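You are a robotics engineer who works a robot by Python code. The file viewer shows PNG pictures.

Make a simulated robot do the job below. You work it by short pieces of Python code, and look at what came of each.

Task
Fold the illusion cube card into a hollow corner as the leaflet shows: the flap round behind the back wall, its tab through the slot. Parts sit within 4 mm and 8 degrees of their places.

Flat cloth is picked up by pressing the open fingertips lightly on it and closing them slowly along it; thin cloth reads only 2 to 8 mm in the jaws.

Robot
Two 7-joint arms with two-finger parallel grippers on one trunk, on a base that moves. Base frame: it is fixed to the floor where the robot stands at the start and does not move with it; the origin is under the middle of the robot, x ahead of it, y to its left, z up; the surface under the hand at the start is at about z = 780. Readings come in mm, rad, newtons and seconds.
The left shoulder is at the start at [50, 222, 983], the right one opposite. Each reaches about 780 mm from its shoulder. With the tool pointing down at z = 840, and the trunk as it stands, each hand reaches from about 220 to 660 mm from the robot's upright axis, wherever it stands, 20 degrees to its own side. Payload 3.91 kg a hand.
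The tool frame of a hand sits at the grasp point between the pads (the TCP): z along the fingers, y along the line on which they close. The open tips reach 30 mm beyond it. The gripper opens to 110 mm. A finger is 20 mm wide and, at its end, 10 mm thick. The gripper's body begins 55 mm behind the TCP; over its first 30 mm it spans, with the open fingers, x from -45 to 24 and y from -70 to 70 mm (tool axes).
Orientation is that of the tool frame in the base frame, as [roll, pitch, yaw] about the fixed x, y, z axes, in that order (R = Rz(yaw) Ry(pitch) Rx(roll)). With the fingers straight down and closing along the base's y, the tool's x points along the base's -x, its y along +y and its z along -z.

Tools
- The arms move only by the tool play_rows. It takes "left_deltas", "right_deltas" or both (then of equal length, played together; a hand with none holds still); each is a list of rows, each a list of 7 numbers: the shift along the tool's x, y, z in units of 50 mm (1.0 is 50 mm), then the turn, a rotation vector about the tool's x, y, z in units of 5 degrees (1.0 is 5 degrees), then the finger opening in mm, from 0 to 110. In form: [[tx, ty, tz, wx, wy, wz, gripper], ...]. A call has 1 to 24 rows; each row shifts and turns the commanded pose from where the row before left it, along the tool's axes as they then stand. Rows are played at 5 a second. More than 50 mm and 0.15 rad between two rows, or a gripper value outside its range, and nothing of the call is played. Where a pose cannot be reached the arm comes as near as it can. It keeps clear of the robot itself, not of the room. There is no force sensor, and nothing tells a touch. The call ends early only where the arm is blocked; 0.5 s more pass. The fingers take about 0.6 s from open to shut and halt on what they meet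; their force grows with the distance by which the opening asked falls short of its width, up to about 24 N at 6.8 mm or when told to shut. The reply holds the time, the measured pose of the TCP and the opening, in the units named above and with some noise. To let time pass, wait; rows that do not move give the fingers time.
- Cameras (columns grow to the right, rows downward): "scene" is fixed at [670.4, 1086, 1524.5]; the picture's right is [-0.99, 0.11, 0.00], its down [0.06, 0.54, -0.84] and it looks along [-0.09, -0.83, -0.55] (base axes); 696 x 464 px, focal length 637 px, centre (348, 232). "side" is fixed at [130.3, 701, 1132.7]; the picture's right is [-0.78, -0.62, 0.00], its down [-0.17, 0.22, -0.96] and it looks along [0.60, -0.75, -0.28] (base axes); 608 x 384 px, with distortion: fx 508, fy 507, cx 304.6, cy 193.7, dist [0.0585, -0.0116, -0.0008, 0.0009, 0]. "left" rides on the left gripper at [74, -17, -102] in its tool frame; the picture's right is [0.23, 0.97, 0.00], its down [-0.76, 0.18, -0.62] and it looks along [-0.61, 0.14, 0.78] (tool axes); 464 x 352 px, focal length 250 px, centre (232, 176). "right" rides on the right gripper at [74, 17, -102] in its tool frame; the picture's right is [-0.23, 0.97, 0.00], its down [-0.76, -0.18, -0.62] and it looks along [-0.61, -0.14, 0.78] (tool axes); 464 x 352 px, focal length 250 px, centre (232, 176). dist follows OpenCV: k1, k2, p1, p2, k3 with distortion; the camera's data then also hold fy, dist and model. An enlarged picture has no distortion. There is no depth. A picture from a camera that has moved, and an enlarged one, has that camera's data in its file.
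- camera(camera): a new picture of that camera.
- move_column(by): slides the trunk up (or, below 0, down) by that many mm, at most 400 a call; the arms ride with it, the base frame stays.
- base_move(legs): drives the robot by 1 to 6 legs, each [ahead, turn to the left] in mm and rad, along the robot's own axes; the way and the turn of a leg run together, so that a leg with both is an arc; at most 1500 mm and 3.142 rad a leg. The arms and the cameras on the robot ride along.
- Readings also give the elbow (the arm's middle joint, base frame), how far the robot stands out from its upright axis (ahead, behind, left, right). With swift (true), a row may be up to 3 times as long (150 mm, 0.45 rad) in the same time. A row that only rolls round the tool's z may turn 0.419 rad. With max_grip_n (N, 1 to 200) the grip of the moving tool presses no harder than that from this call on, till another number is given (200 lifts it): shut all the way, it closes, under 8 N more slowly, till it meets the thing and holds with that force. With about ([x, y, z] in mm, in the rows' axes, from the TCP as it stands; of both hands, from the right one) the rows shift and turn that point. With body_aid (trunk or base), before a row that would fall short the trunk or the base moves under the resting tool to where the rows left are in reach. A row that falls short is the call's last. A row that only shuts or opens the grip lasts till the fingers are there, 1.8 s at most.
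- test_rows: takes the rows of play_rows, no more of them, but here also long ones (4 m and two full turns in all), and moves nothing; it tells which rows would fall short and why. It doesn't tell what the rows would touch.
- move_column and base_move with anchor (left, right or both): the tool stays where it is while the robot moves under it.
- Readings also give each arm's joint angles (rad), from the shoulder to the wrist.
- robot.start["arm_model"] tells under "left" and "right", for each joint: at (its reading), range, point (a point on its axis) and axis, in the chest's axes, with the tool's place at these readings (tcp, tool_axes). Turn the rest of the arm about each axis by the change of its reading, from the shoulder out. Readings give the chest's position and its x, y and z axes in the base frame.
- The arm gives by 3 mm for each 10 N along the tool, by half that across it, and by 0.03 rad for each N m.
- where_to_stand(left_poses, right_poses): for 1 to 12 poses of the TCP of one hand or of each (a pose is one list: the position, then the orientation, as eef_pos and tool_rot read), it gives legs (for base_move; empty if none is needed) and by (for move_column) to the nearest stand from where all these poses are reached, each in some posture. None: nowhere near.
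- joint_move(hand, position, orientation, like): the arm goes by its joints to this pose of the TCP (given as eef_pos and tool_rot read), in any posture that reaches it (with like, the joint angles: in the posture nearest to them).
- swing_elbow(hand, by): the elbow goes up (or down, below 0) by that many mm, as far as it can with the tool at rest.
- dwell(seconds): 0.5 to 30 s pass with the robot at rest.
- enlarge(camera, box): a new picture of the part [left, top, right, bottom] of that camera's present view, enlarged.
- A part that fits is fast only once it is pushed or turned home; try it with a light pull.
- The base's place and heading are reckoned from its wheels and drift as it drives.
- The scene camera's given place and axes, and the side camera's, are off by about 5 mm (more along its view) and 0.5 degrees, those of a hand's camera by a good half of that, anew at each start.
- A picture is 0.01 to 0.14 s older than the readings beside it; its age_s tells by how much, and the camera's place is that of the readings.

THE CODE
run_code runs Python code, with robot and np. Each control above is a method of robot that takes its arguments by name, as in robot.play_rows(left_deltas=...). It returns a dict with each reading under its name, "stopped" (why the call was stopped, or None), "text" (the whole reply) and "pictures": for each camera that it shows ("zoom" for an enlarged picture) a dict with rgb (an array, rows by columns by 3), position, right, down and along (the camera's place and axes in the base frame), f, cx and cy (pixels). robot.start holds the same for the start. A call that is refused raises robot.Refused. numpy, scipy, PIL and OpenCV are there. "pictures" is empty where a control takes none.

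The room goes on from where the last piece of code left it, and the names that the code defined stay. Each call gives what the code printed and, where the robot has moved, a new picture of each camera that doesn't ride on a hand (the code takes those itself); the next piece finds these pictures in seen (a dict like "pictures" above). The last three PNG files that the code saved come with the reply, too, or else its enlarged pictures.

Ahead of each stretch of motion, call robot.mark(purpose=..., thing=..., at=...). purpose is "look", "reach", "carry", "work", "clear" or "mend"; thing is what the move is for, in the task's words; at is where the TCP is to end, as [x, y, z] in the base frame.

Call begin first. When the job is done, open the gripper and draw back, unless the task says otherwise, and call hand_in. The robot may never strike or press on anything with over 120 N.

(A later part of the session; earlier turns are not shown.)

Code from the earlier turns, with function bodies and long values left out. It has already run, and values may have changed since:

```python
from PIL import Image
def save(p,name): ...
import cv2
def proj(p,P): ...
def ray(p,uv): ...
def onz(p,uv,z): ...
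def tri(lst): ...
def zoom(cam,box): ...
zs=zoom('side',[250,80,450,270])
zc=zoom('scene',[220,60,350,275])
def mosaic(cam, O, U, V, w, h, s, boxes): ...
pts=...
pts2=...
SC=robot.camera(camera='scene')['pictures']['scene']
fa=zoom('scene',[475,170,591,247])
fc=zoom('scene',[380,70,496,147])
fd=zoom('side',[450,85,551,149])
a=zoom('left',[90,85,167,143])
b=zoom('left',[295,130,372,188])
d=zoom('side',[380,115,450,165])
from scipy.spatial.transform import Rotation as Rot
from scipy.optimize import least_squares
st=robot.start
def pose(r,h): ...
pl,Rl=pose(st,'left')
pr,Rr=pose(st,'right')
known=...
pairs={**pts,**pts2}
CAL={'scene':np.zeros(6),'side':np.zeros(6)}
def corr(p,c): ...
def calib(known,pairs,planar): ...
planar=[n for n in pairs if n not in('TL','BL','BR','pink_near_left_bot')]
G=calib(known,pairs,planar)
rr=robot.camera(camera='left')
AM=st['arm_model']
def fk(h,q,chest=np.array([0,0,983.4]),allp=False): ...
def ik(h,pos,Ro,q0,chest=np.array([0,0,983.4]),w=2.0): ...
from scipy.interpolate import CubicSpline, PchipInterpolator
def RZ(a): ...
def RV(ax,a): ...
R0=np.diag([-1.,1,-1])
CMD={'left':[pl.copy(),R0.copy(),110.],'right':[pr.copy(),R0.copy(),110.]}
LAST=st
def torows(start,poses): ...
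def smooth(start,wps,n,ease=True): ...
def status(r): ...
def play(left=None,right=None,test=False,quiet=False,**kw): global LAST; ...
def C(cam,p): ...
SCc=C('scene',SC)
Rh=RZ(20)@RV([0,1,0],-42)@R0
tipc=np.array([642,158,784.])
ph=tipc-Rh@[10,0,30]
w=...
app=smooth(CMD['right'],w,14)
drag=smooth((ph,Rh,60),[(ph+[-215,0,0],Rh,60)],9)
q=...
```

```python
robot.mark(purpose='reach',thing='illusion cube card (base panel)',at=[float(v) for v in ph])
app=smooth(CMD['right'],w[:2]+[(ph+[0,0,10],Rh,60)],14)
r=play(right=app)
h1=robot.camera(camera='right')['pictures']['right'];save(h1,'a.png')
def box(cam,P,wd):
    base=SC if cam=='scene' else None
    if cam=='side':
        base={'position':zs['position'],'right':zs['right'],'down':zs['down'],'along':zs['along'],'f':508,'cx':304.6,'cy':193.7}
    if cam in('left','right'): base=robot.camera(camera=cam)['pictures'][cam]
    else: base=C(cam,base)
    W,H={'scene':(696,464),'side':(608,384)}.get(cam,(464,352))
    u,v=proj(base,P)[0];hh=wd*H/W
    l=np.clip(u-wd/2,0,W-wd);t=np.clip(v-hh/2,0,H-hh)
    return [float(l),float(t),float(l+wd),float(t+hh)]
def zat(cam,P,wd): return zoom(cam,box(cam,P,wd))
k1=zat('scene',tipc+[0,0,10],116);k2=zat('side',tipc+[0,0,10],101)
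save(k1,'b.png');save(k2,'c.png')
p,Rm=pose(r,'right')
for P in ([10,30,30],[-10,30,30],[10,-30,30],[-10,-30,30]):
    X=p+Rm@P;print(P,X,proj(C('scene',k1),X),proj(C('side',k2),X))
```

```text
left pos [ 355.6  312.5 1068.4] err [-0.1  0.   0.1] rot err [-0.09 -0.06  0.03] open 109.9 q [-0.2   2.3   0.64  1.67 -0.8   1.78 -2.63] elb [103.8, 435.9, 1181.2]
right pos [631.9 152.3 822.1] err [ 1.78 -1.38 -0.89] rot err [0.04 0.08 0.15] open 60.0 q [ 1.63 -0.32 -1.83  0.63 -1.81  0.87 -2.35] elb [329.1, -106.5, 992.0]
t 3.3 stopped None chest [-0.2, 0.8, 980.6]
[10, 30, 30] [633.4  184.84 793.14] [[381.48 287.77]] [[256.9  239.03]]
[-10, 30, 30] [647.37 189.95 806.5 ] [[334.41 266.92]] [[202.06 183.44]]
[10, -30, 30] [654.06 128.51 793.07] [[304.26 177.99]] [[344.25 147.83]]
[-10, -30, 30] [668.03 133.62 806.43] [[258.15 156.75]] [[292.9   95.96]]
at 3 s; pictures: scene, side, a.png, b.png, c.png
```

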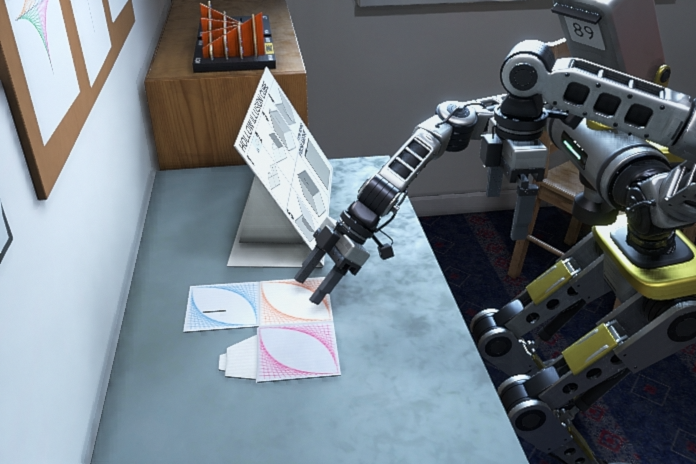

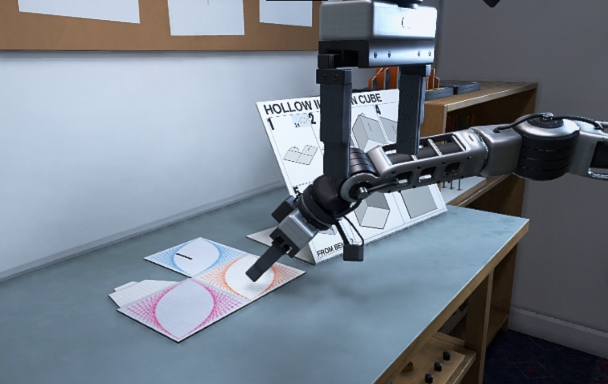

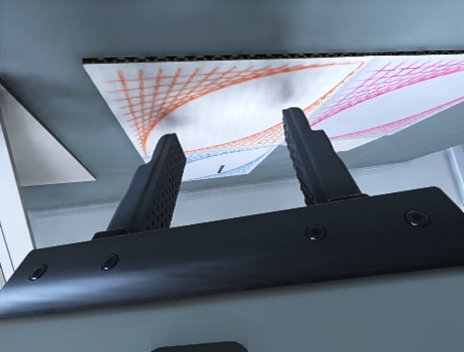

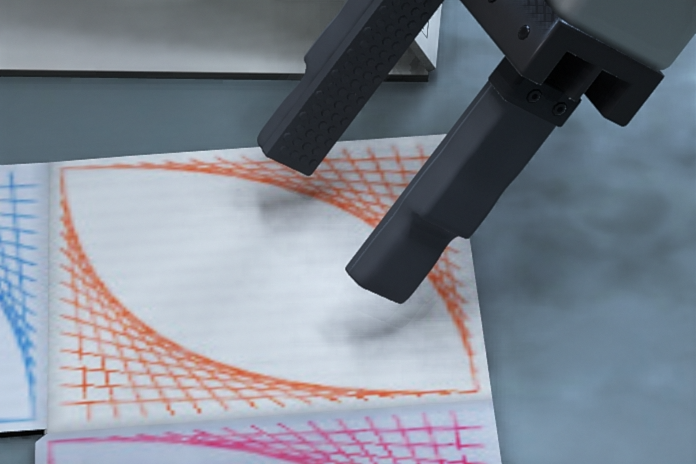

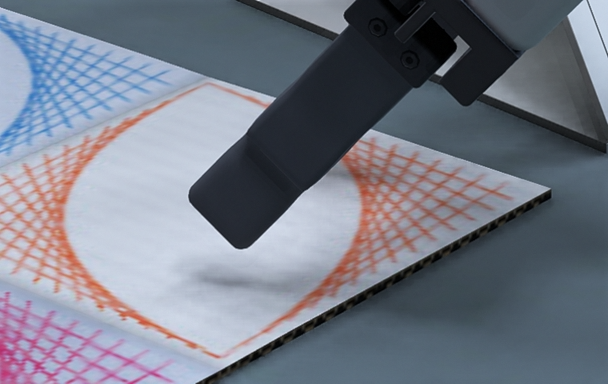

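```python
def step(h,dp,n=1,g=None,quiet=True,Rn=None):
    c=CMD[h];t=(c[0]+np.array(dp,float),c[1] if Rn is None else Rn,c[2] if g is None else g)
    return play(**{h:smooth(c,[t],n)},quiet=quiet)
def tipz(r,h,P): 
    p,Rm=pose(r,h);return (p+Rm@np.array(P,float))
for dz,n in((-9,2),(-2,1),(-2,1)):
    r=step('right',[0,0,dz],n)
    p,Rm=pose(r,'right');print(CMD['right'][0],p,p-CMD['right'][0],tipz(r,'right',[10,30,30]),tipz(r,'right',[10,-30,30]),np.degrees(Rot.from_matrix(Rm@Rh.T).as_rotvec()))
    if (p-CMD['right'][0])[2]>0.7:break
k1=zat('scene',tipc+[0,0,10],116);k2=zat('side',tipc+[0,0,10],101)
save(k1,'b.png');save(k2,'c.png')
```

```text
[630.12 153.68 813.99] [631.7 153.8 814.3] [1.58 0.12 0.31] [633.23 186.32 785.31] [653.85 129.97 785.29] [-0.    0.06  0.1 ]
[630.12 153.68 811.99] [632.5 154.3 813.1] [2.38 0.62 1.11] [634.   186.84 784.14] [654.66 130.51 784.07] [0.04 0.08 0.15]
at 5 s; pictures: scene, side, b.png, c.png
```

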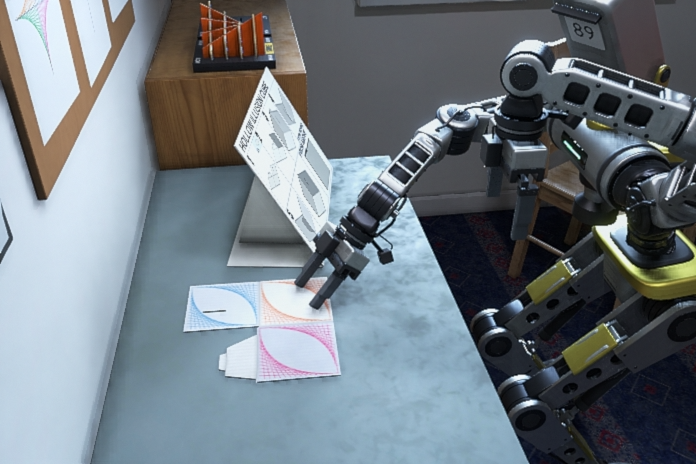

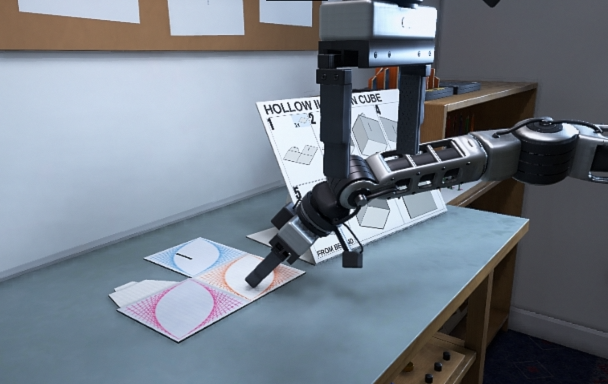

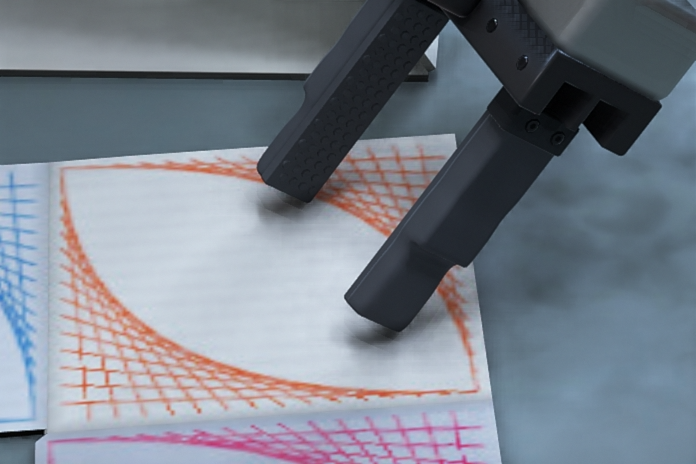

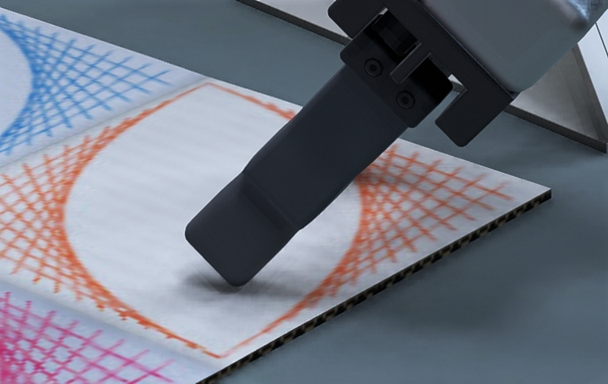

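```python
r=step('right',[0,0,-2.5],1)
p,Rm=pose(r,'right');print(CMD['right'][0],p,p-CMD['right'][0],tipz(r,'right',[10,30,30]),tipz(r,'right',[10,-30,30]),np.degrees(Rot.from_matrix(Rm@Rh.T).as_rotvec()),r['chest position'],r['right_opening'])
k1=zat('scene',tipc+[0,0,10],116);k2=zat('side',tipc+[0,0,10],101)
save(k1,'b.png');save(k2,'c.png')
save(zoom('right',[140,80,330,190]),'a.png')
```

```text
[630.12 153.68 809.49] [631.7 153.5 810.9] [ 1.58 -0.18  1.41] [633.33 186.06 781.97] [653.96 129.72 781.94] [ 0.08 -0.15  0.11] [-0.4, 0.8, 980.6] 60.1
at 5 s; pictures: scene, side, b.png, c.png, a.png
```

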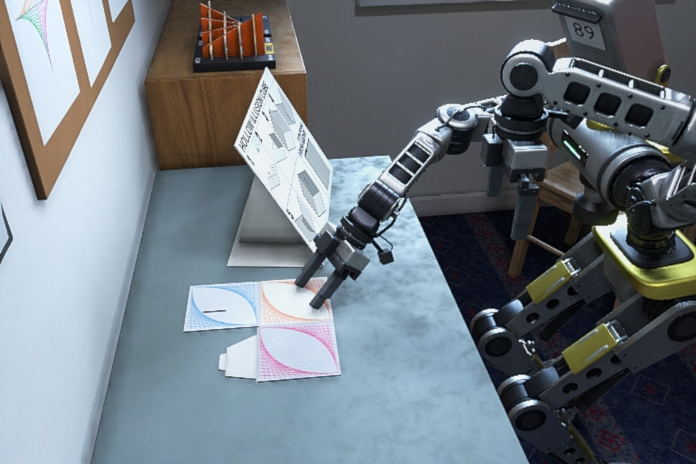

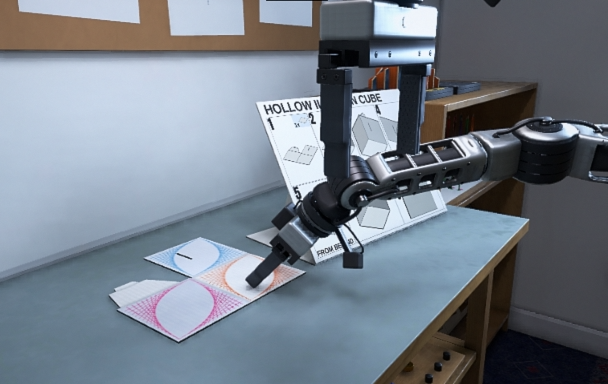

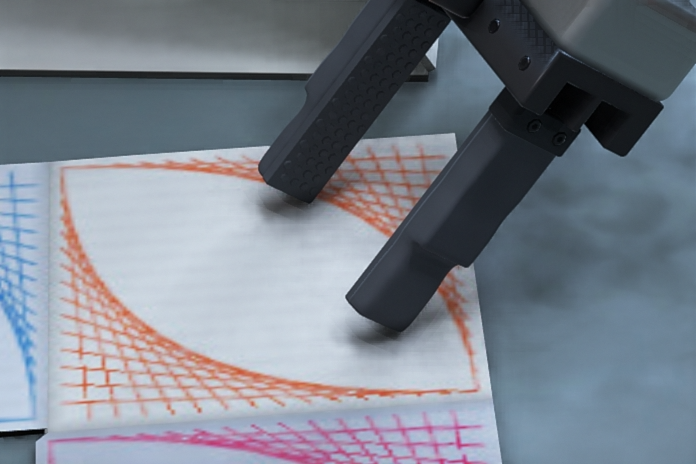

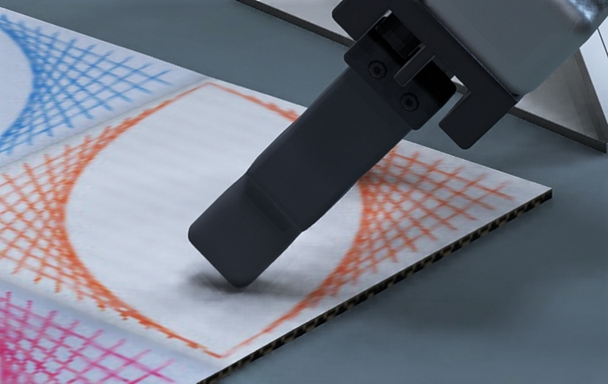

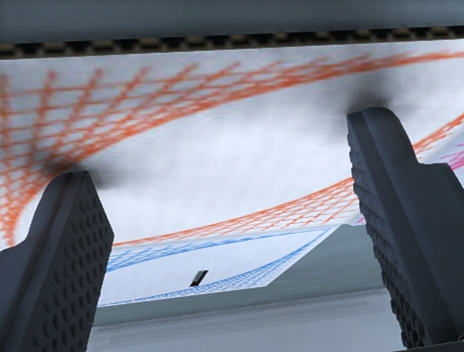

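```python
RA=RZ(90)@R0
print(RA)
pa=np.array([600,185,811.])
r=play(left=smooth(CMD['left'],[(np.array([540,260,930.]),RZ(70)@R0,110),(pa,RA,110)],16),test=True)
if 'every row is in reach' in r['text']:
    tgt=CMD['right'][0]+[-215,0,-0.5]
    robot.mark(purpose='carry',thing='illusion cube card',at=[float(v) for v in tgt])
    r=step('right',[-215,0,-0.5],12,quiet=False)
```

```text
[[-0. -1.  0.]
 [-1.  0.  0.]
 [ 0.  0. -1.]]
left_deltas 16 max step 32.33957597159419 max turn 0.1409305441572702
left hand would fall short: row 12, 13, 14, 15, 16 (row 12: joint 1, 2 at its end (1 is at the shoulder); short by 30.0 mm and 0.087 rad; another posture of the arm reaches the last pose; with body_aid the robot looks for a place from which the rows are in reach)
at 5 s; pictures: scene, side
```

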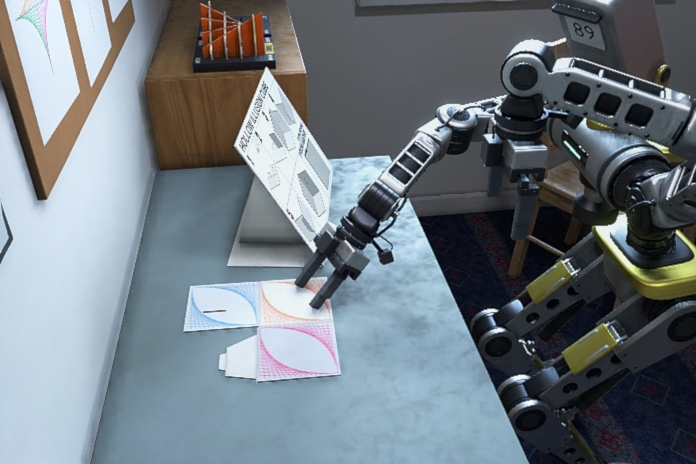

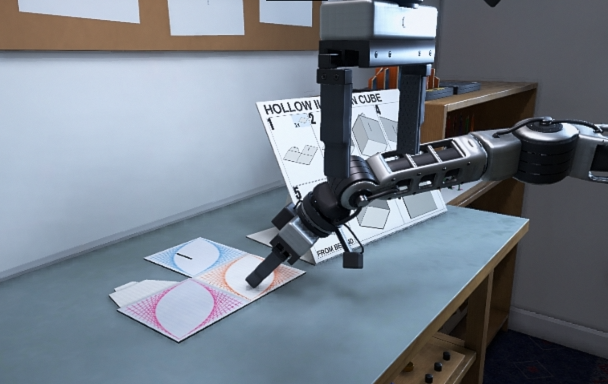

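```python
rng=np.random.default_rng(0)
rg=np.array(AM['left']['range']);sol=[]
for i in range(120):
    q0=rng.uniform(rg[:,0],rg[:,1]);q,e1,e2=ik('left',pa,RA,q0,w=0.3)
    if e1<0.5 and e2<0.3:
        sol.append(np.r_[q,fk('left',q,allp=True)[2][3],np.min(np.minimum(q-rg[:,0],rg[:,1]-q))])
sol=np.array(sol);sol=sol[np.argsort(-sol[:,-1])]
print(sol[:25])
```

```text
[[   1.76    0.31   -1.96    0.83   -1.21    1.45   -1.11  335.25  296.54 1029.1     0.56]
 [   1.73    0.32   -1.9     0.83   -1.27    1.47   -1.1   335.57  298.58 1023.35    0.53]
 [   1.72    0.33   -1.86    0.83   -1.31    1.49   -1.09  335.77  299.71 1019.61    0.52]
 [   1.79    0.3    -2.05    0.83   -1.14    1.42   -1.12  334.78  293.19 1036.71    0.52]
 [   1.71    0.33   -1.85    0.83   -1.32    1.49   -1.09  335.83  300.03 1018.44    0.51]
 [   1.71    0.33   -1.83    0.83   -1.33    1.5    -1.09  335.89  300.33 1017.26    0.51]
 [   1.7     0.33   -1.81    0.83    1.79   -1.51    2.05  335.98  300.83 1015.22    0.5 ]
 [   1.79    0.3    -2.07    0.83    2.02   -1.41    2.02  334.67  292.33 1038.43    0.5 ]
 [   1.69    0.33   -1.8     0.83    1.78   -1.51    2.05  336.03  301.05 1014.23    0.5 ]
 [   1.69    0.33   -1.79    0.83   -1.37    1.52   -1.09  336.09  301.32 1012.98    0.49]
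 [   1.69    0.33   -1.78    0.83   -1.38    1.52   -1.09  336.12  301.47 1012.22    0.49]
 [   1.67    0.34   -1.75    0.83   -1.4     1.53   -1.08  336.26  302.05 1009.11    0.48]
 [   1.67    0.34   -1.74    0.83    1.73   -1.53    2.06  336.3   302.18 1008.3     0.47]
 [   1.65    0.34   -1.69    0.83   -1.45    1.55   -1.08  336.47  302.74 1004.18    0.46]
 [   1.81    0.29   -2.12    0.83    2.07   -1.39    2.01  334.34  289.72 1043.17    0.44]
 [   1.62    0.34   -1.61    0.83   -1.53    1.59   -1.08  336.78  303.36  995.82    0.42]
 [   1.61    0.34   -1.58    0.83    1.6    -1.59    2.06  336.85  303.4   993.69    0.41]
 [   1.55    0.34   -1.43    0.83   -1.68    1.65   -1.08  337.25  302.53  979.33    0.35]
 [   1.53    0.34   -1.4     0.83   -1.71    1.67   -1.08  337.32  302.06  976.13    0.34]
 [   1.52    0.33   -1.37    0.83    1.41   -1.68    2.06  337.38  301.53  973.22    0.33]
 [   1.85    0.26   -2.24    0.83    2.19   -1.35    1.98  333.59  283.18 1052.99    0.32]
 [   1.51    0.33   -1.33    0.83   -1.76    1.69   -1.09  337.43  300.88  970.16    0.32]
 [   1.48    0.33   -1.27    0.83    1.32   -1.72    2.05  337.52  299.31  964.13    0.29]
 [   1.87    0.24   -2.3     0.83   -0.9     1.33   -1.17  333.22  279.79 1057.25    0.27]
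 [   1.44    0.31   -1.15    0.83   -1.92    1.76   -1.11  337.6   295.6   953.72    0.25]]
at 5 s; pictures: none, as the robot has not moved
```

```python
tgt=CMD['right'][0]+[-215,0,-0.5]
robot.mark(purpose='carry',thing='illusion cube card',at=[float(v) for v in tgt])
r=step('right',[-215,0,-0.5],12,quiet=False)
save(zat('scene',[520,230,783],200),'a.png');save(zat('side',[520,230,783],300),'b.png')
```

```text
left pos [ 355.5  312.3 1068.4] err [-0.2 -0.2  0.1] rot err [-0.09 -0.06  0.03] open 109.9 q [-0.2   2.3   0.64  1.67 -0.8   1.78 -2.63] elb [103.8, 435.9, 1181.2]
right pos [416.7 153.2 812.1] err [ 1.58 -0.48  3.11] rot err [-0.14 -0.66  0.1 ] open 60.5 q [ 1.84 -0.15 -1.89  1.71 -2.14  1.2  -1.41] elb [332.0, -158.0, 1053.8]
t 8.0 stopped None chest [-0.3, 0.7, 980.6]
at 8 s; pictures: scene, side, a.png, b.png
```

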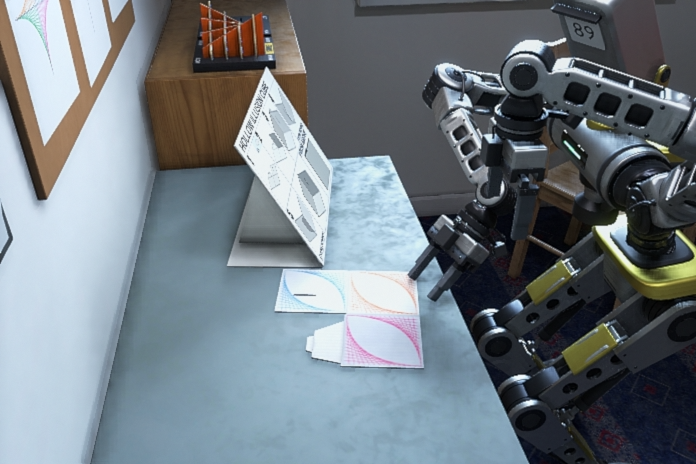

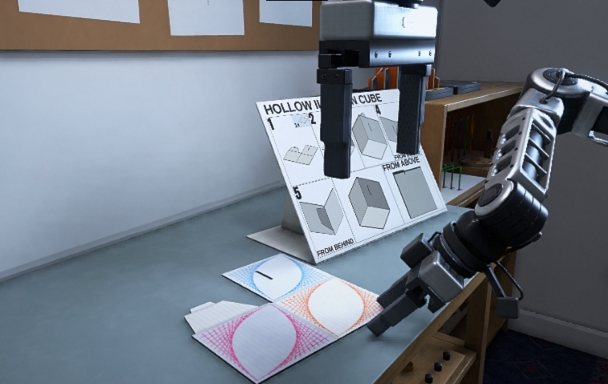

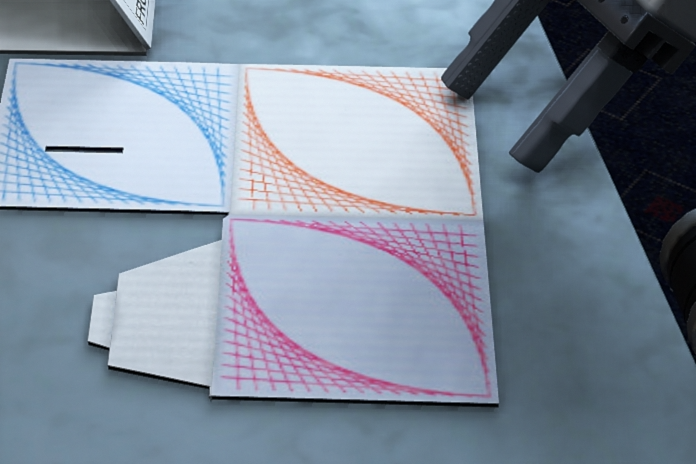

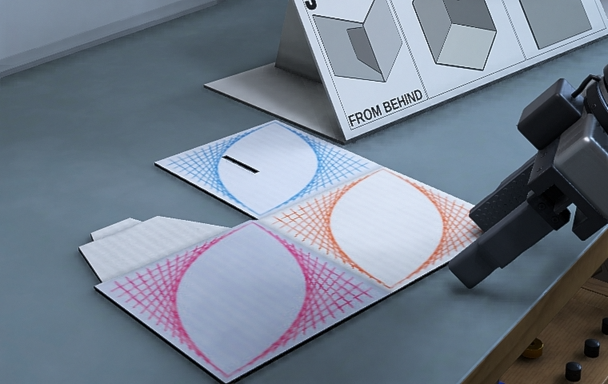

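```python
O0=G['orange_near_right'];Rc0=RZ(0.42)
M={k:Rc0.T@(v-O0) for k,v in G.items() if k not in('TL','BL','BR')}
for k,v in M.items():print(k,v)
k1=zat('scene',[610,140,783],116);k2=zat('scene',[520,290,783],130);k3=zat('scene',[470,130,783],116)
save(k1,'a.png');save(k2,'b.png');save(k3,'c.png')
```

```text
blue_far_right [259.3    0.1    0.02]
blue_far_left [259.22 127.54  -0.01]
slot_a [230.35  77.8    0.06]
slot_b [230.36  82.07  -0.03]
slot_c [188.8   77.32   0.  ]
slot_d [188.6   81.95   0.01]
pink_far_left [133.47 259.44   0.07]
flap_top [182.93 241.1    0.02]
flap_bot [182.83 176.77  -0.06]
tab_top [193.88 225.21   0.04]
tab_bot [194.01 193.07   0.04]
orange_near_right [0. 0. 0.]
pink_near_left [  0.33 258.81   0.03]
pink_near_left_bot [  0.32 258.97  -2.56]
at 8 s; pictures: a.png, b.png, c.png
```

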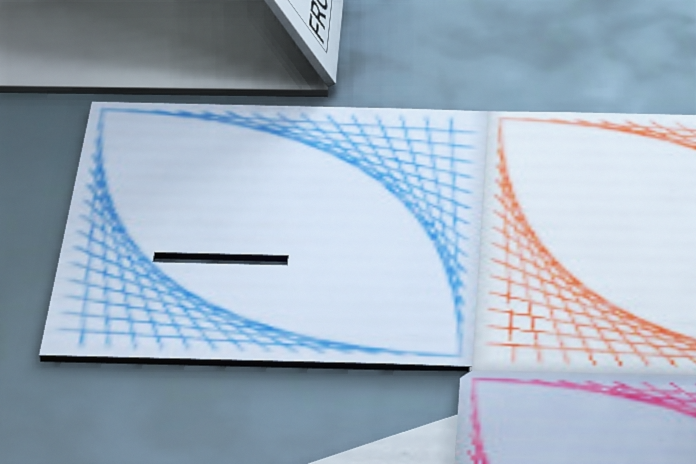

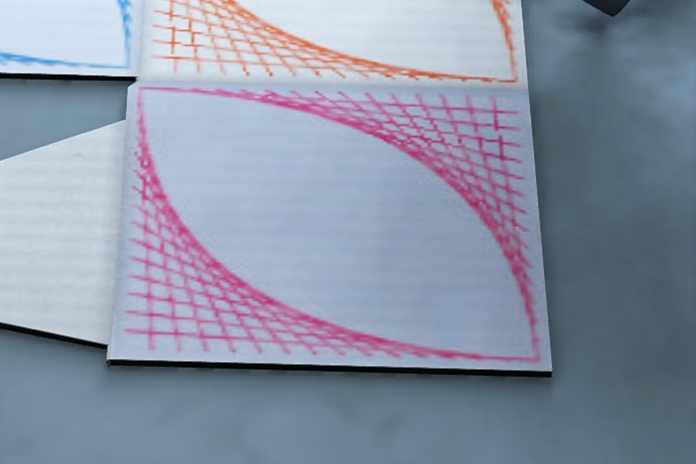

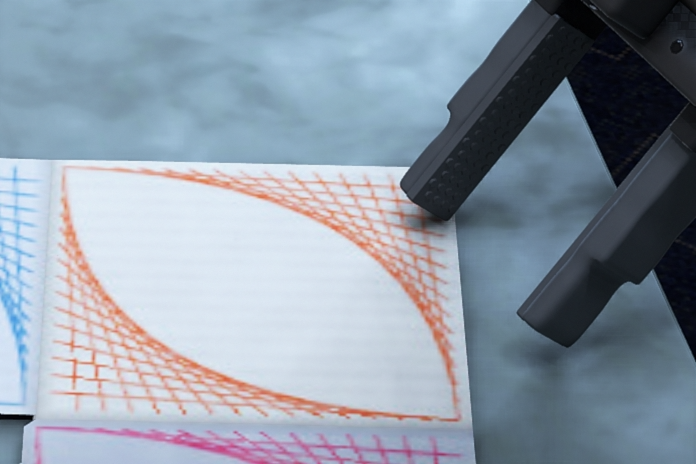

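```python
ZT=784.38
def fitpose(obs):
    A=np.array([M[n][:2] for n,_,_ in obs]);B=np.array([onz(p,uv,ZT)[:2] for _,p,uv in obs])
    def f(v): return ((RZ(v[2])[:2,:2]@A.T).T+v[:2]-B).ravel()
    s=least_squares(f,[450,100,0]);print('pose',s.x,'res',s.fun);return s.x
c1,c2,c3=[C('scene',k) for k in(k1,k2,k3)]
CP=fitpose([('blue_far_right',c1,(92,101.5)),('blue_far_left',c1,(40,355)),('pink_far_left',c2,(109.5,360)),('pink_near_left',c2,(552,371.5))])
def W(u,v,z=0): return np.r_[CP[:2],ZT]+RZ(CP[2])@np.array([u,v,z],float)
print(W(0,0),W(0,130),W(130,130),W(260,64))
p,Rm=pose(r,'right')
for P in ([10,30,30],[-10,30,30],[10,-30,30],[-10,-30,30]):
    X=p+Rm@P;print(P,X,proj(c3,X))
k4=zat('side',[440,140,783],101);save(k4,'a.png')
for P in ([10,30,30],[-10,30,30],[10,-30,30],[-10,-30,30]):
    X=p+Rm@P;print(P,X,proj(C('side',k4),X))
save(zoom('right',[140,80,330,190]),'b.png')
```

```text
pose [431.49 101.86  -8.21] res [-0.01  0.04 -0.05 -0.12 -0.01  0.23  0.07 -0.15]
[431.49 101.86 784.38] [450.05 230.53 784.38] [578.72 211.96 784.38] [697.96 128.08 784.38]
[10, 30, 30] [418.6  185.64 783.05] [[544.51 331.61]]
[-10, 30, 30] [432.4  190.79 796.58] [[506.71 310.58]]
[10, -30, 30] [439.22 129.3  783.43] [[443.17 223.55]]
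[-10, -30, 30] [453.02 134.44 796.96] [[405.7  202.15]]
[10, 30, 30] [418.6  185.64 783.05] [[285.85 308.7 ]]
[-10, 30, 30] [432.4  190.79 796.58] [[220.06 241.54]]
[10, -30, 30] [439.22 129.3  783.43] [[333.28 175.02]]
[-10, -30, 30] [453.02 134.44 796.96] [[272.49 113.13]]
at 8 s; pictures: a.png, b.png
```

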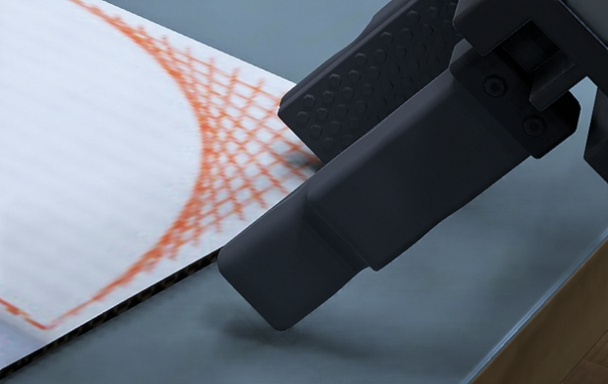

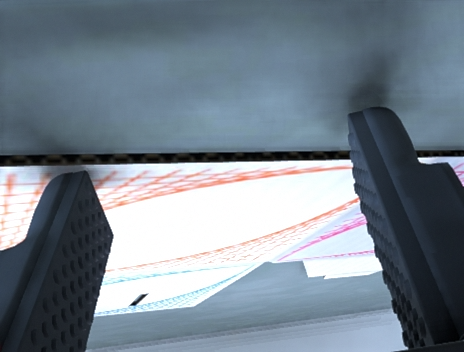

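```python
def holdpose(cp,u,v,rel,zc):
    Rn=RZ(cp[2]+rel)@RV([0,1,0],-42)@R0
    t=np.r_[cp[:2],0]+RZ(cp[2])@[u,v,0]
    p=t-Rn@[10,0,30];p[2]=zc
    return p,Rn,60.
h0=holdpose(CP,48,58,18,808.5)
goal=np.array([406,100,8.])
c=CMD['right']
robot.mark(purpose='mend',thing='illusion cube card (new hold on the base panel)',at=[float(v) for v in h0[0]])
path=smooth(c,[(c[0]+[3,0,9],c[1],60),((c[0]+h0[0])/2+[0,0,13],RZ(-5)@c[1],60),(h0[0]+[-2,0,9],h0[1],60),h0],9)
r=play(right=path)
h1_=holdpose(goal,48,58,18,808.5)
robot.mark(purpose='carry',thing='illusion cube card',at=[float(v) for v in h1_[0]])
n=10;t=np.arange(1,n+1)/n;t=0.5*t+0.5*(3*t**2-2*t**3)
r=play(right=[holdpose(CP+(goal-CP)*s,48,58,18,808.5) for s in t])
CP0=CP.copy();CP=goal.copy()
k1=zat('scene',W(195,64),116);k2=zat('scene',W(66,195),130);k3=zat('scene',W(55,65),116)
save(k1,'a.png');save(k2,'b.png');save(k3,'c.png')
for n_,k in (('blue_far_right',k1),('blue_far_left',k1),('pink_far_left',k2),('pink_near_left',k2)): print(n_,proj(C('scene',k),W(*M[n_][:2])))
```

```text
left pos [ 355.7  313.6 1068.3] err [0.  1.1 0. ] rot err [-0.09 -0.06  0.03] open 109.9 q [-0.2   2.3   0.64  1.67 -0.8   1.78 -2.63] elb [103.8, 435.9, 1181.2]
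right pos [474.4 150.8 812.2] err [-0.42  0.54  3.7 ] rot err [-0.07 -0.01  0.15] open 59.9 q [ 1.8  -0.2  -1.9   1.46 -2.07  1.21 -1.46] elb [331.2, -146.1, 1042.5]
t 10.1 stopped None chest [-0.7, 0.6, 980.7]
left pos [ 356.1  313.6 1068. ] err [ 0.4  1.1 -0.3] rot err [-0.09 -0.06  0.03] open 109.9 q [-0.2   2.3   0.64  1.67 -0.8   1.78 -2.63] elb [103.8, 435.9, 1181.2]
right pos [437.2 158.6 812.5] err [3.1  0.03 4.  ] rot err [ 0.35 -0.47 -0.08] open 59.9 q [ 1.83 -0.12 -1.9   1.66 -2.14  1.08 -1.54] elb [335.8, -165.1, 1048.4]
t 12.5 stopped None chest [-0.4, 0.6, 980.6]
blue_far_right [[100.65 136.28]]
blue_far_left [[180.81 406.29]]
pink_far_left [[208.96 416.65]]
pink_near_left [[625.42 336.72]]
at 12 s; pictures: scene, side, a.png, b.png, c.png
```

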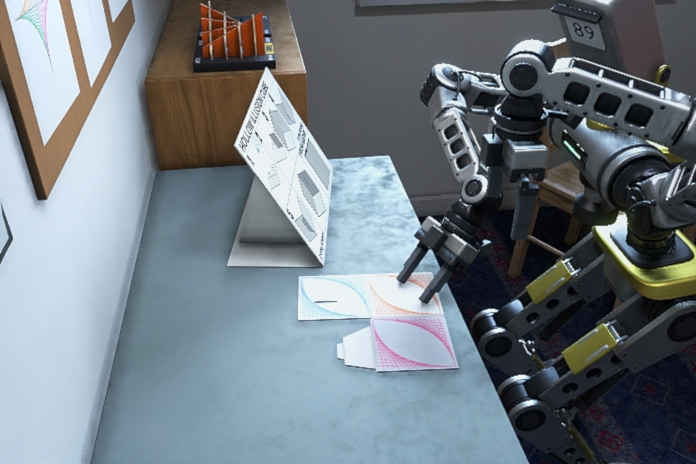

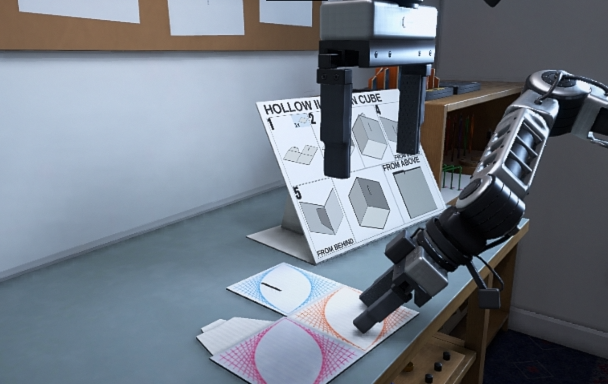

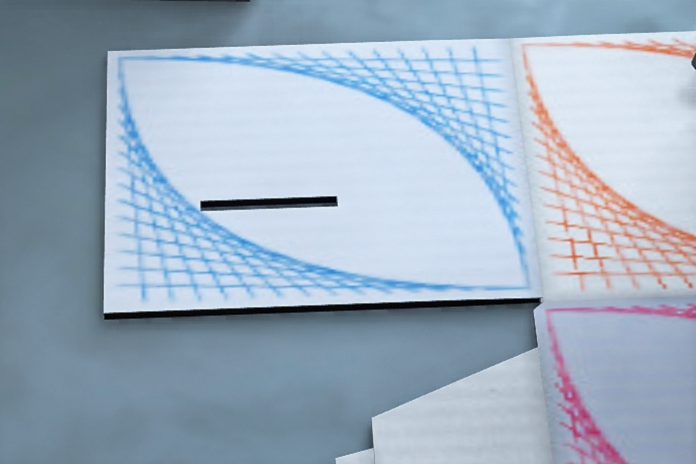

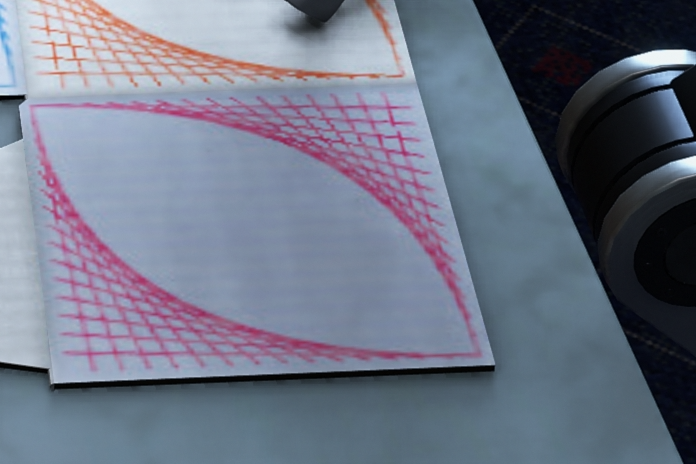

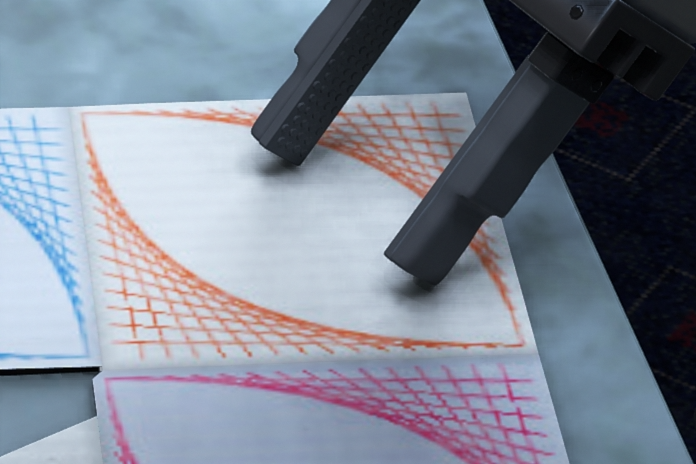

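```python
c1,c2,c3=[C('scene',k) for k in(k1,k2,k3)]
CP=fitpose([('blue_far_right',c1,(107.5,51)),('blue_far_left',c1,(104.5,313.5)),('pink_far_left',c2,(52,383)),('pink_near_left',c2,(494.5,365.5)),('orange_near_right',c3,(466.5,92.5))])
print(W(0,0),W(0,130),W(130,130),W(260,64))
def U_(X): return RZ(CP[2]).T@(np.array(X)-np.r_[CP[:2],ZT])
print('right tips on card',U_(onz(c3,(297,167),ZT)),U_(onz(c3,(427,278),ZT)))
qA=np.array([1.76,0.31,-1.96,0.83,-1.21,1.45,-1.11])
qs=np.array(LAST['left_joint angles'])
for tg in ([560,230,930],[585,200,880],[500,300,980]):
    q,e1,e2=ik('left',np.array(tg,float),RZ(CP[2])@RA,qA);print('target',tg,q,e1,e2)
    for s in np.linspace(0,1,9):
        p,Rm,P=fk('left',qs+(q-qs)*s,allp=True);print('  ',p,'z',Rm[:,2],'elbow',P[3])
```

```text
pose [399.76 105.35  -2.86] res [-0.09  0.01  0.04 -0.44 -0.27  0.57  0.11 -0.25  0.21  0.11]
[399.76 105.35 784.38] [406.25 235.19 784.38] [536.09 228.69 784.38] [662.63 156.27 784.38]
right tips on card [59.9  35.99  0.  ] [27.49 92.8   0.  ]
target [560, 230, 930] [ 2.    0.5  -1.93  1.04 -1.18  1.65 -1.13] 0.009892415758078137 0.0015716867412536072
   [ 356.62  313.16 1068.65] z [ 0. -0. -1.] elbow [ 106.25  436.18 1183.48]
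   [ 343.97  410.12 1055.97] z [ 0.11 -0.19 -0.97] elbow [  57.26  479.78 1133.68]
   [ 339.88  468.84 1004.21] z [ 0.18 -0.39 -0.9 ] elbow [  40.42  508.34 1067.17]
   [361.67 477.08 936.78] z [ 0.18 -0.56 -0.81] elbow [  59.66  519.74 1002.36]
   [405.88 438.35 881.43] z [ 0.11 -0.66 -0.74] elbow [109.07 513.42 957.22]
   [455.81 370.64 853.52] z [-0.02 -0.68 -0.74] elbow [174.6  490.38 944.19]
   [497.86 299.61 853.16] z [-0.12 -0.57 -0.81] elbow [238.31 452.96 966.91]
   [530.96 248.73 876.67] z [-0.12 -0.33 -0.93] elbow [ 283.39  404.36 1019.87]
   [560.01 230.   930.  ] z [-0.  0. -1.] elbow [ 298.29  348.13 1090.53]
target [585, 200, 880] [ 1.89  0.38 -1.94  0.92 -1.19  1.56 -1.14] 0.004431117393257488 0.0005500566110696482
   [ 356.62  313.16 1068.65] z [ 0. -0. -1.] elbow [ 106.25  436.18 1183.48]
   [ 348.5   413.96 1051.21] z [ 0.11 -0.21 -0.97] elbow [  59.66  481.9  1129.84]
   [348.06 474.78 991.42] z [ 0.19 -0.42 -0.89] elbow [  45.46  510.58 1059.55]
   [373.01 480.74 914.05] z [ 0.19 -0.59 -0.79] elbow [ 67.56 519.88 991.18]
   [419.59 435.21 849.  ] z [ 0.1  -0.69 -0.71] elbow [119.9  509.34 942.79]
   [470.61 358.55 813.02] z [-0.03 -0.7  -0.71] elbow [188.35 480.34 926.8 ]
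   [513.19 279.59 806.47] z [-0.14 -0.59 -0.8 ] elbow [254.92 435.86 946.78]
   [548.82 223.33 826.15] z [-0.15 -0.34 -0.93] elbow [302.89 379.81 997.1 ]
   [585. 200. 880.] z [-0.  0. -1.] elbow [ 320.94  316.47 1065.17]
target [500, 300, 980] [ 2.17  0.76 -1.91  1.28 -1.19  1.77 -1.14] 0.01847511408235298 0.003332124139141769
   [ 356.62  313.16 1068.65] z [ 0. -0. -1.] elbow [ 106.25  436.18 1183.48]
   [ 336.39  403.32 1062.98] z [ 0.1  -0.15 -0.98] elbow [  53.39  474.7  1142.19]
   [ 323.94  459.77 1023.71] z [ 0.16 -0.31 -0.94] elbow [  29.86  502.3  1084.01]
   [335.62 474.37 970.23] z [ 0.17 -0.47 -0.87] elbow [  39.82  517.32 1025.64]
   [369.93 450.55 925.94] z [ 0.12 -0.57 -0.81] elbow [ 78.6  519.13 983.69]
   [413.13 402.13 904.78] z [ 0.02 -0.59 -0.81] elbow [134.04 508.12 970.24]
   [451.74 348.96 908.1 ] z [-0.06 -0.5  -0.86] elbow [189.86 485.6  989.78]
   [480.67 310.6  932.52] z [-0.07 -0.29 -0.95] elbow [ 230.09  453.54 1038.47]
   [500.02 300.   980.  ] z [-0. -0. -1.] elbow [ 242.83  414.15 1105.69]
at 12 s; pictures: none, as the robot has not moved
```

```python
def eul(Rm): return [float(v) for v in Rot.from_matrix(Rm).as_euler('xyz')]
ZTAB=780.0
def WA(u,v,z): # card frame, z above the table
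    X=W(u,v);X[2]=ZTAB+z;return X
def poseA(u,z,tilt=2.5,g=110.,v=75):
    # pad's lower edge of the outer finger at (u,v,z); tilt>0: finger tips lean toward the robot
    Rn=RZ(CP[2])@RV([0,1,0],tilt)@RA
    return WA(u,v,z)-Rn@[0,-g/2,30],Rn,g
hov=poseA(259.3+6,9)
print(hov, hov[0]+hov[1]@[0,55,30])
robot.mark(purpose='reach',thing='back wall of the card (far edge)',at=[float(v) for v in poseA(259.3+1,0.4)[0]])
pj=np.array([525,280,970.]);qj,_,_=ik('left',pj,hov[1],qA)
r=robot.joint_move(hand='left',position=[float(v) for v in pj],orientation=eul(hov[1]),like=[float(v) for v in qj])
CMD['left']=[pj,hov[1],110.];LAST=r;status(r)
path=smooth(CMD['left'],[(hov[0]+[-18,22,55],hov[1],110),hov],10)
play(left=path+[poseA(259.3+6,0)],test=True)
```

```text
(array([614.9 , 169.68, 821.37]), array([[-0.05, -1.  , -0.04],
       [-1.  ,  0.05,  0.  ],
       [ 0.  ,  0.04, -1.  ]]), 110.0) [558.72 172.49 793.8 ]
left pos [524.8 280.6 970.9] err [-0.2  0.6  0.9] rot err [ 0.17 -0.07 -0.07] open 109.9 q [ 2.08  0.64 -1.87  1.12 -1.2   1.8  -1.17] elb [272.4, 386.1, 1099.8]
right pos [436.7 158.8 812.3] err [2.6  0.23 3.8 ] rot err [ 0.32 -0.41  0.09] open 59.9 q [ 1.83 -0.12 -1.91  1.66 -2.14  1.07 -1.54] elb [336.2, -168.4, 1053.3]
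t 17.9 stopped None chest [-0.5, 1.4, 984.3]
left_deltas 11 max step 27.23773893404467 max turn 0.0
every row is in reach
at 18 s; pictures: scene, side
```

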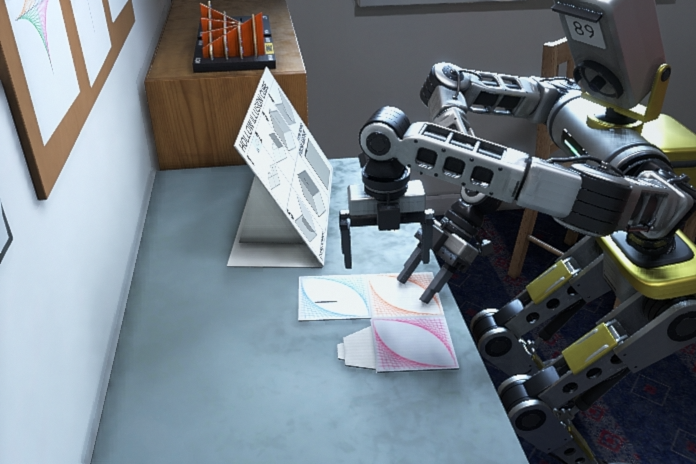

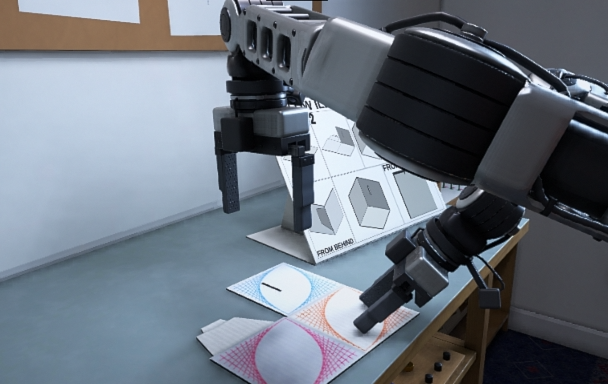

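```python
r=play(left=path)
def mark_pts(p,Xs,col=(255,0,0)):
    im=p['rgb'].copy()
    for X in Xs:
        u,v=proj(p,X)[0]
        if np.isfinite(u) and abs(u)<5000 and abs(v)<5000: cv2.circle(im,(int(round((u-.5)*8)),int(round((v-.5)*8))),16,col,-1,cv2.LINE_AA,3)
    return im
def padpts(r,h='left'):
    p,Rm=pose(r,h);g=r[h+'_opening']/2
    return [p+Rm@[x,y,30] for x in(-10,10) for y in(-g,g)]
T=WA(262,75,5)
k1=zat('scene',T,116);k2=zat('side',T,101);k3=zat('left',T,110)
for k,n_,cam in((k1,'a','scene'),(k2,'b','side')):
    Image.fromarray(mark_pts(C(cam,k),padpts(r)+[W(259.3,0),W(259.3,127.5)])).save(n_+'.png')
Image.fromarray(np.hstack([mark_pts(k3,padpts(r)+[WA(259.3,v,3) for v in range(0,130,16)]),robot.camera(camera='left')['pictures']['left']['rgb']])).save('c.png')
print([U_(X) for X in padpts(r)])
```

```text
left pos [616.4 168.1 820.6] err [ 1.5  -1.58 -0.77] rot err [ 0.23  0.04 -0.18] open 109.9 q [ 1.69  0.14 -1.87  0.5  -1.26  1.58 -1.29] elb [347.3, 246.6, 1013.5]
right pos [436.1 158.8 811.3] err [2.   0.23 2.8 ] rot err [ 0.32 -0.41  0.09] open 59.9 q [ 1.83 -0.12 -1.9   1.66 -2.14  1.07 -1.54] elb [336.2, -168.4, 1053.3]
t 20.3 stopped None chest [-0.4, 1.4, 984.3]
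[array([266.83,  83.46,   3.84]), array([157.04,  83.79,   8.74]), array([266.76,  63.46,   3.76]), array([156.97,  63.79,   8.66])]
at 20 s; pictures: scene, side, a.png, b.png, c.png
```

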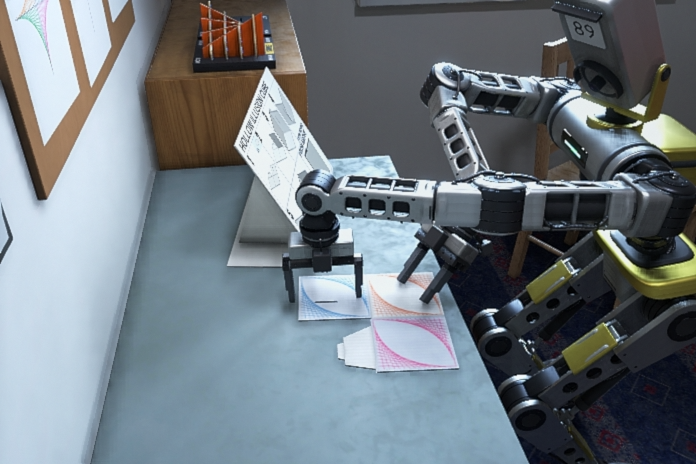

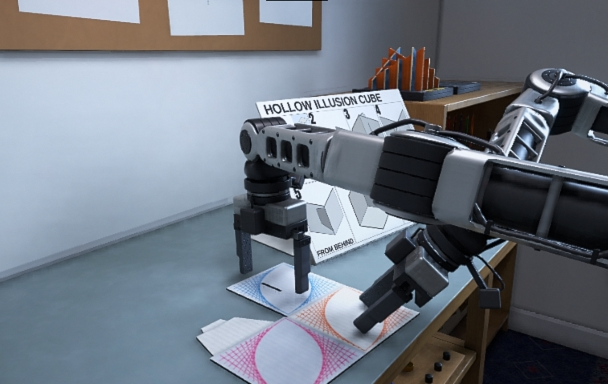

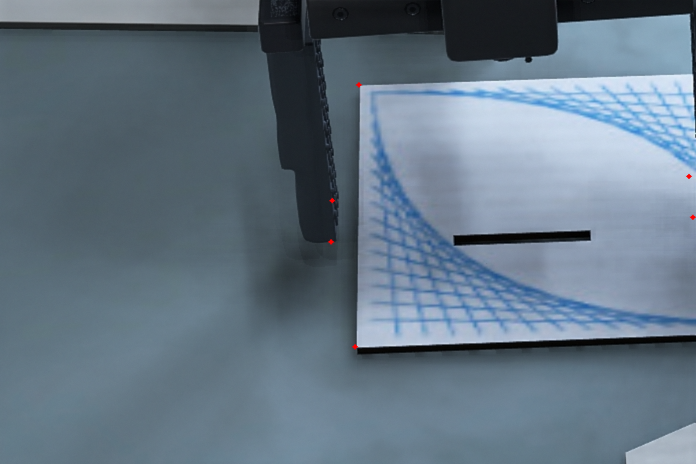

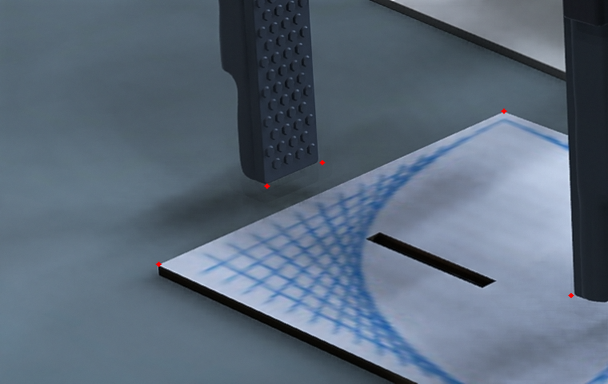

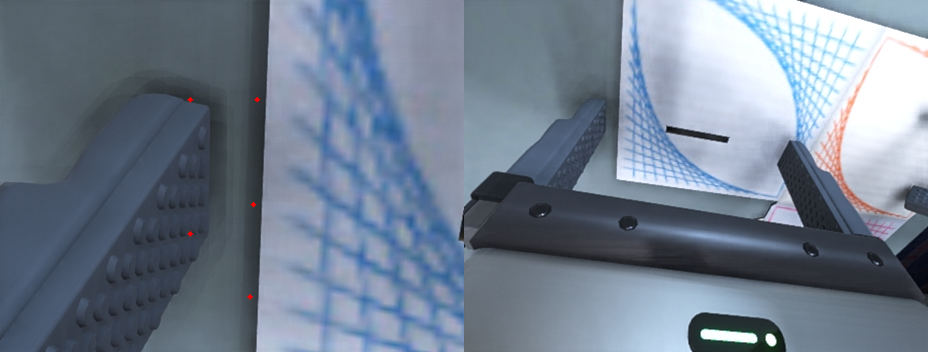

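```python
r=play(left=[poseA(259.3+5,4.5),poseA(259.3+3.5,1.0),poseA(259.3+1.5,0.2),poseA(259.3-1,0.2),poseA(259.3-2.5,0.2)])
def look3(T,r,extra=[]):
    k1=zat('scene',T,116);k2=zat('side',T,101);k3=zat('left',T,80)
    save(k1,'a.png');save(k2,'b.png');save(k3,'c.png');return k1,k2,k3
k1,k2,k3=look3(WA(259,75,3),r)
print([U_(X) for X in padpts(r)])
print(proj(C('scene',k1),[W(259.3,0),W(259.3,127.5)]+padpts(r)),proj(C('side',k2),[W(259.3,0),W(259.3,127.5)]+padpts(r)))
```

```text
left pos [607.9 170.2 814.3] err [1.49 0.1  1.73] rot err [ 0.15 -0.47  0.05] open 109.9 q [ 1.7   0.21 -1.87  0.65 -1.27  1.54 -1.21] elb [343.3, 265.5, 1018.3]
right pos [434.5 158.6 811.5] err [0.4  0.03 3.  ] rot err [ 0.24 -0.33  0.05] open 59.9 q [ 1.83 -0.12 -1.9   1.67 -2.14  1.07 -1.54] elb [336.2, -168.4, 1053.3]
t 21.6 stopped None chest [-0.4, 1.5, 984.3]
[array([258.48,  85.31,  -1.99]), array([148.65,  85.21,   1.92]), array([258.5 ,  65.31,  -2.05]), array([148.67,  65.21,   1.86])]
[[348.68  80.1 ]
 [344.93 341.97]
 [349.22 254.97]
 [710.4  231.98]
 [349.73 213.42]
 [705.78 190.86]] [[496.34 101.18]
 [150.61 254.45]
 [276.07 207.64]
 [585.42 324.03]
 [331.17 183.23]
 [639.75 295.09]]
at 22 s; pictures: scene, side, a.png, b.png, c.png
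```

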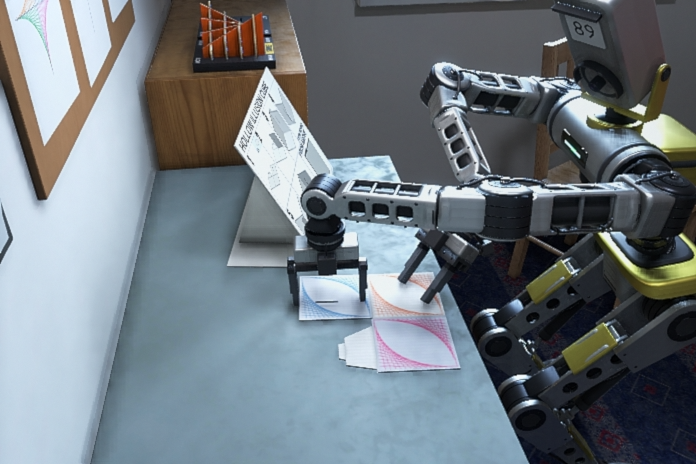

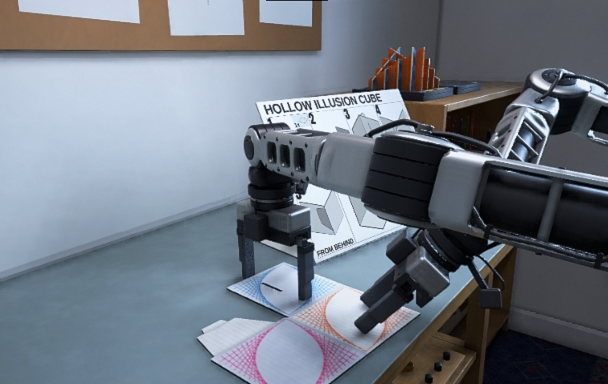

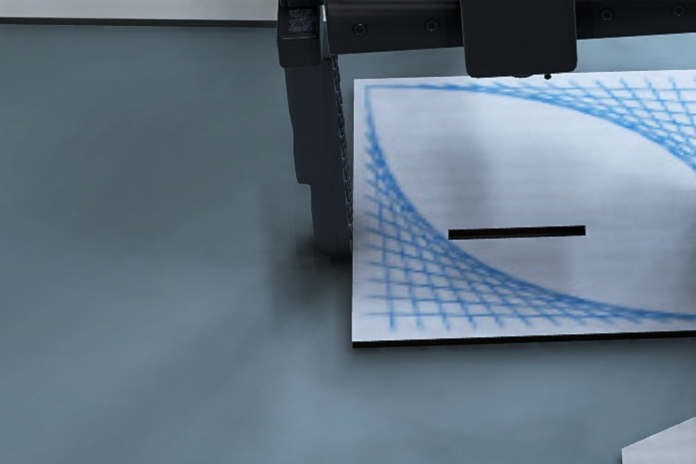

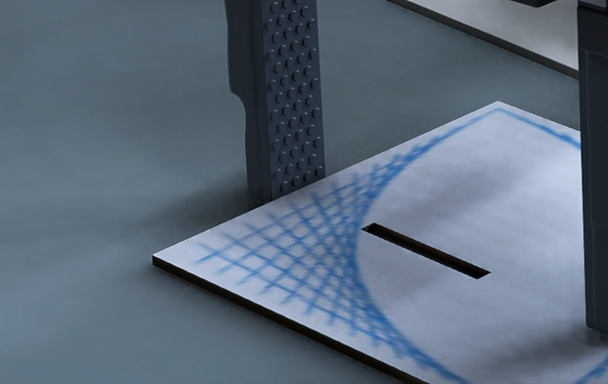

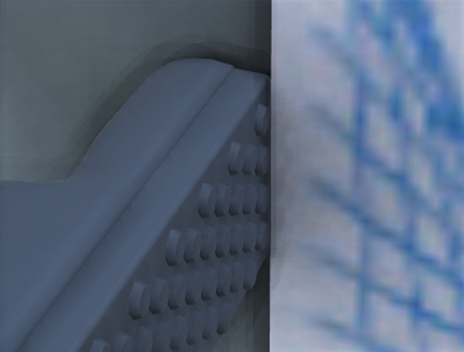

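```python
UH=128.1;ZH=3.0
def arcA(th,rad,**k): 
    return poseA(UH+rad*np.cos(np.radians(th)),ZH+rad*np.sin(np.radians(th)),**k)
ths=[-0.3,1,2.8,5,7.5,10.5,13.5,16.5,19.5,22,24]
path=[arcA(t,128.5-1.3*min(1,max(t,0)/8)-0.5*t/25) for t in ths]
robot.mark(purpose='work',thing='back wall of the card (fold up)',at=[float(v) for v in path[-1][0]])
r=play(left=path)
k1,k2,k3=look3(WA(240,75,45),r)
print([U_(X) for X in padpts(r)])
```

```text
left pos [594.  172.2 868.2] err [0.51 1.45 1.29] rot err [ 0.15 -0.53 -0.01] open 109.9 q [ 1.8   0.27 -1.85  0.76 -1.25  1.62 -1.16] elb [335.2, 285.1, 1051.4]
right pos [433.  159.5 811.6] err [-1.1   0.93  3.1 ] rot err [ 0.2  -0.16  0.15] open 59.7 q [ 1.83 -0.12 -1.9   1.67 -2.14  1.07 -1.54] elb [332.8, -167.5, 1052.6]
t 24.2 stopped None chest [-0.5, 1.5, 984.3]
[array([244.54,  86.56,  51.97]), array([134.71,  86.57,  55.77]), array([244.54,  66.56,  51.91]), array([134.7 ,  66.57,  55.71])]
at 24 s; pictures: scene, side, a.png, b.png, c.png
```

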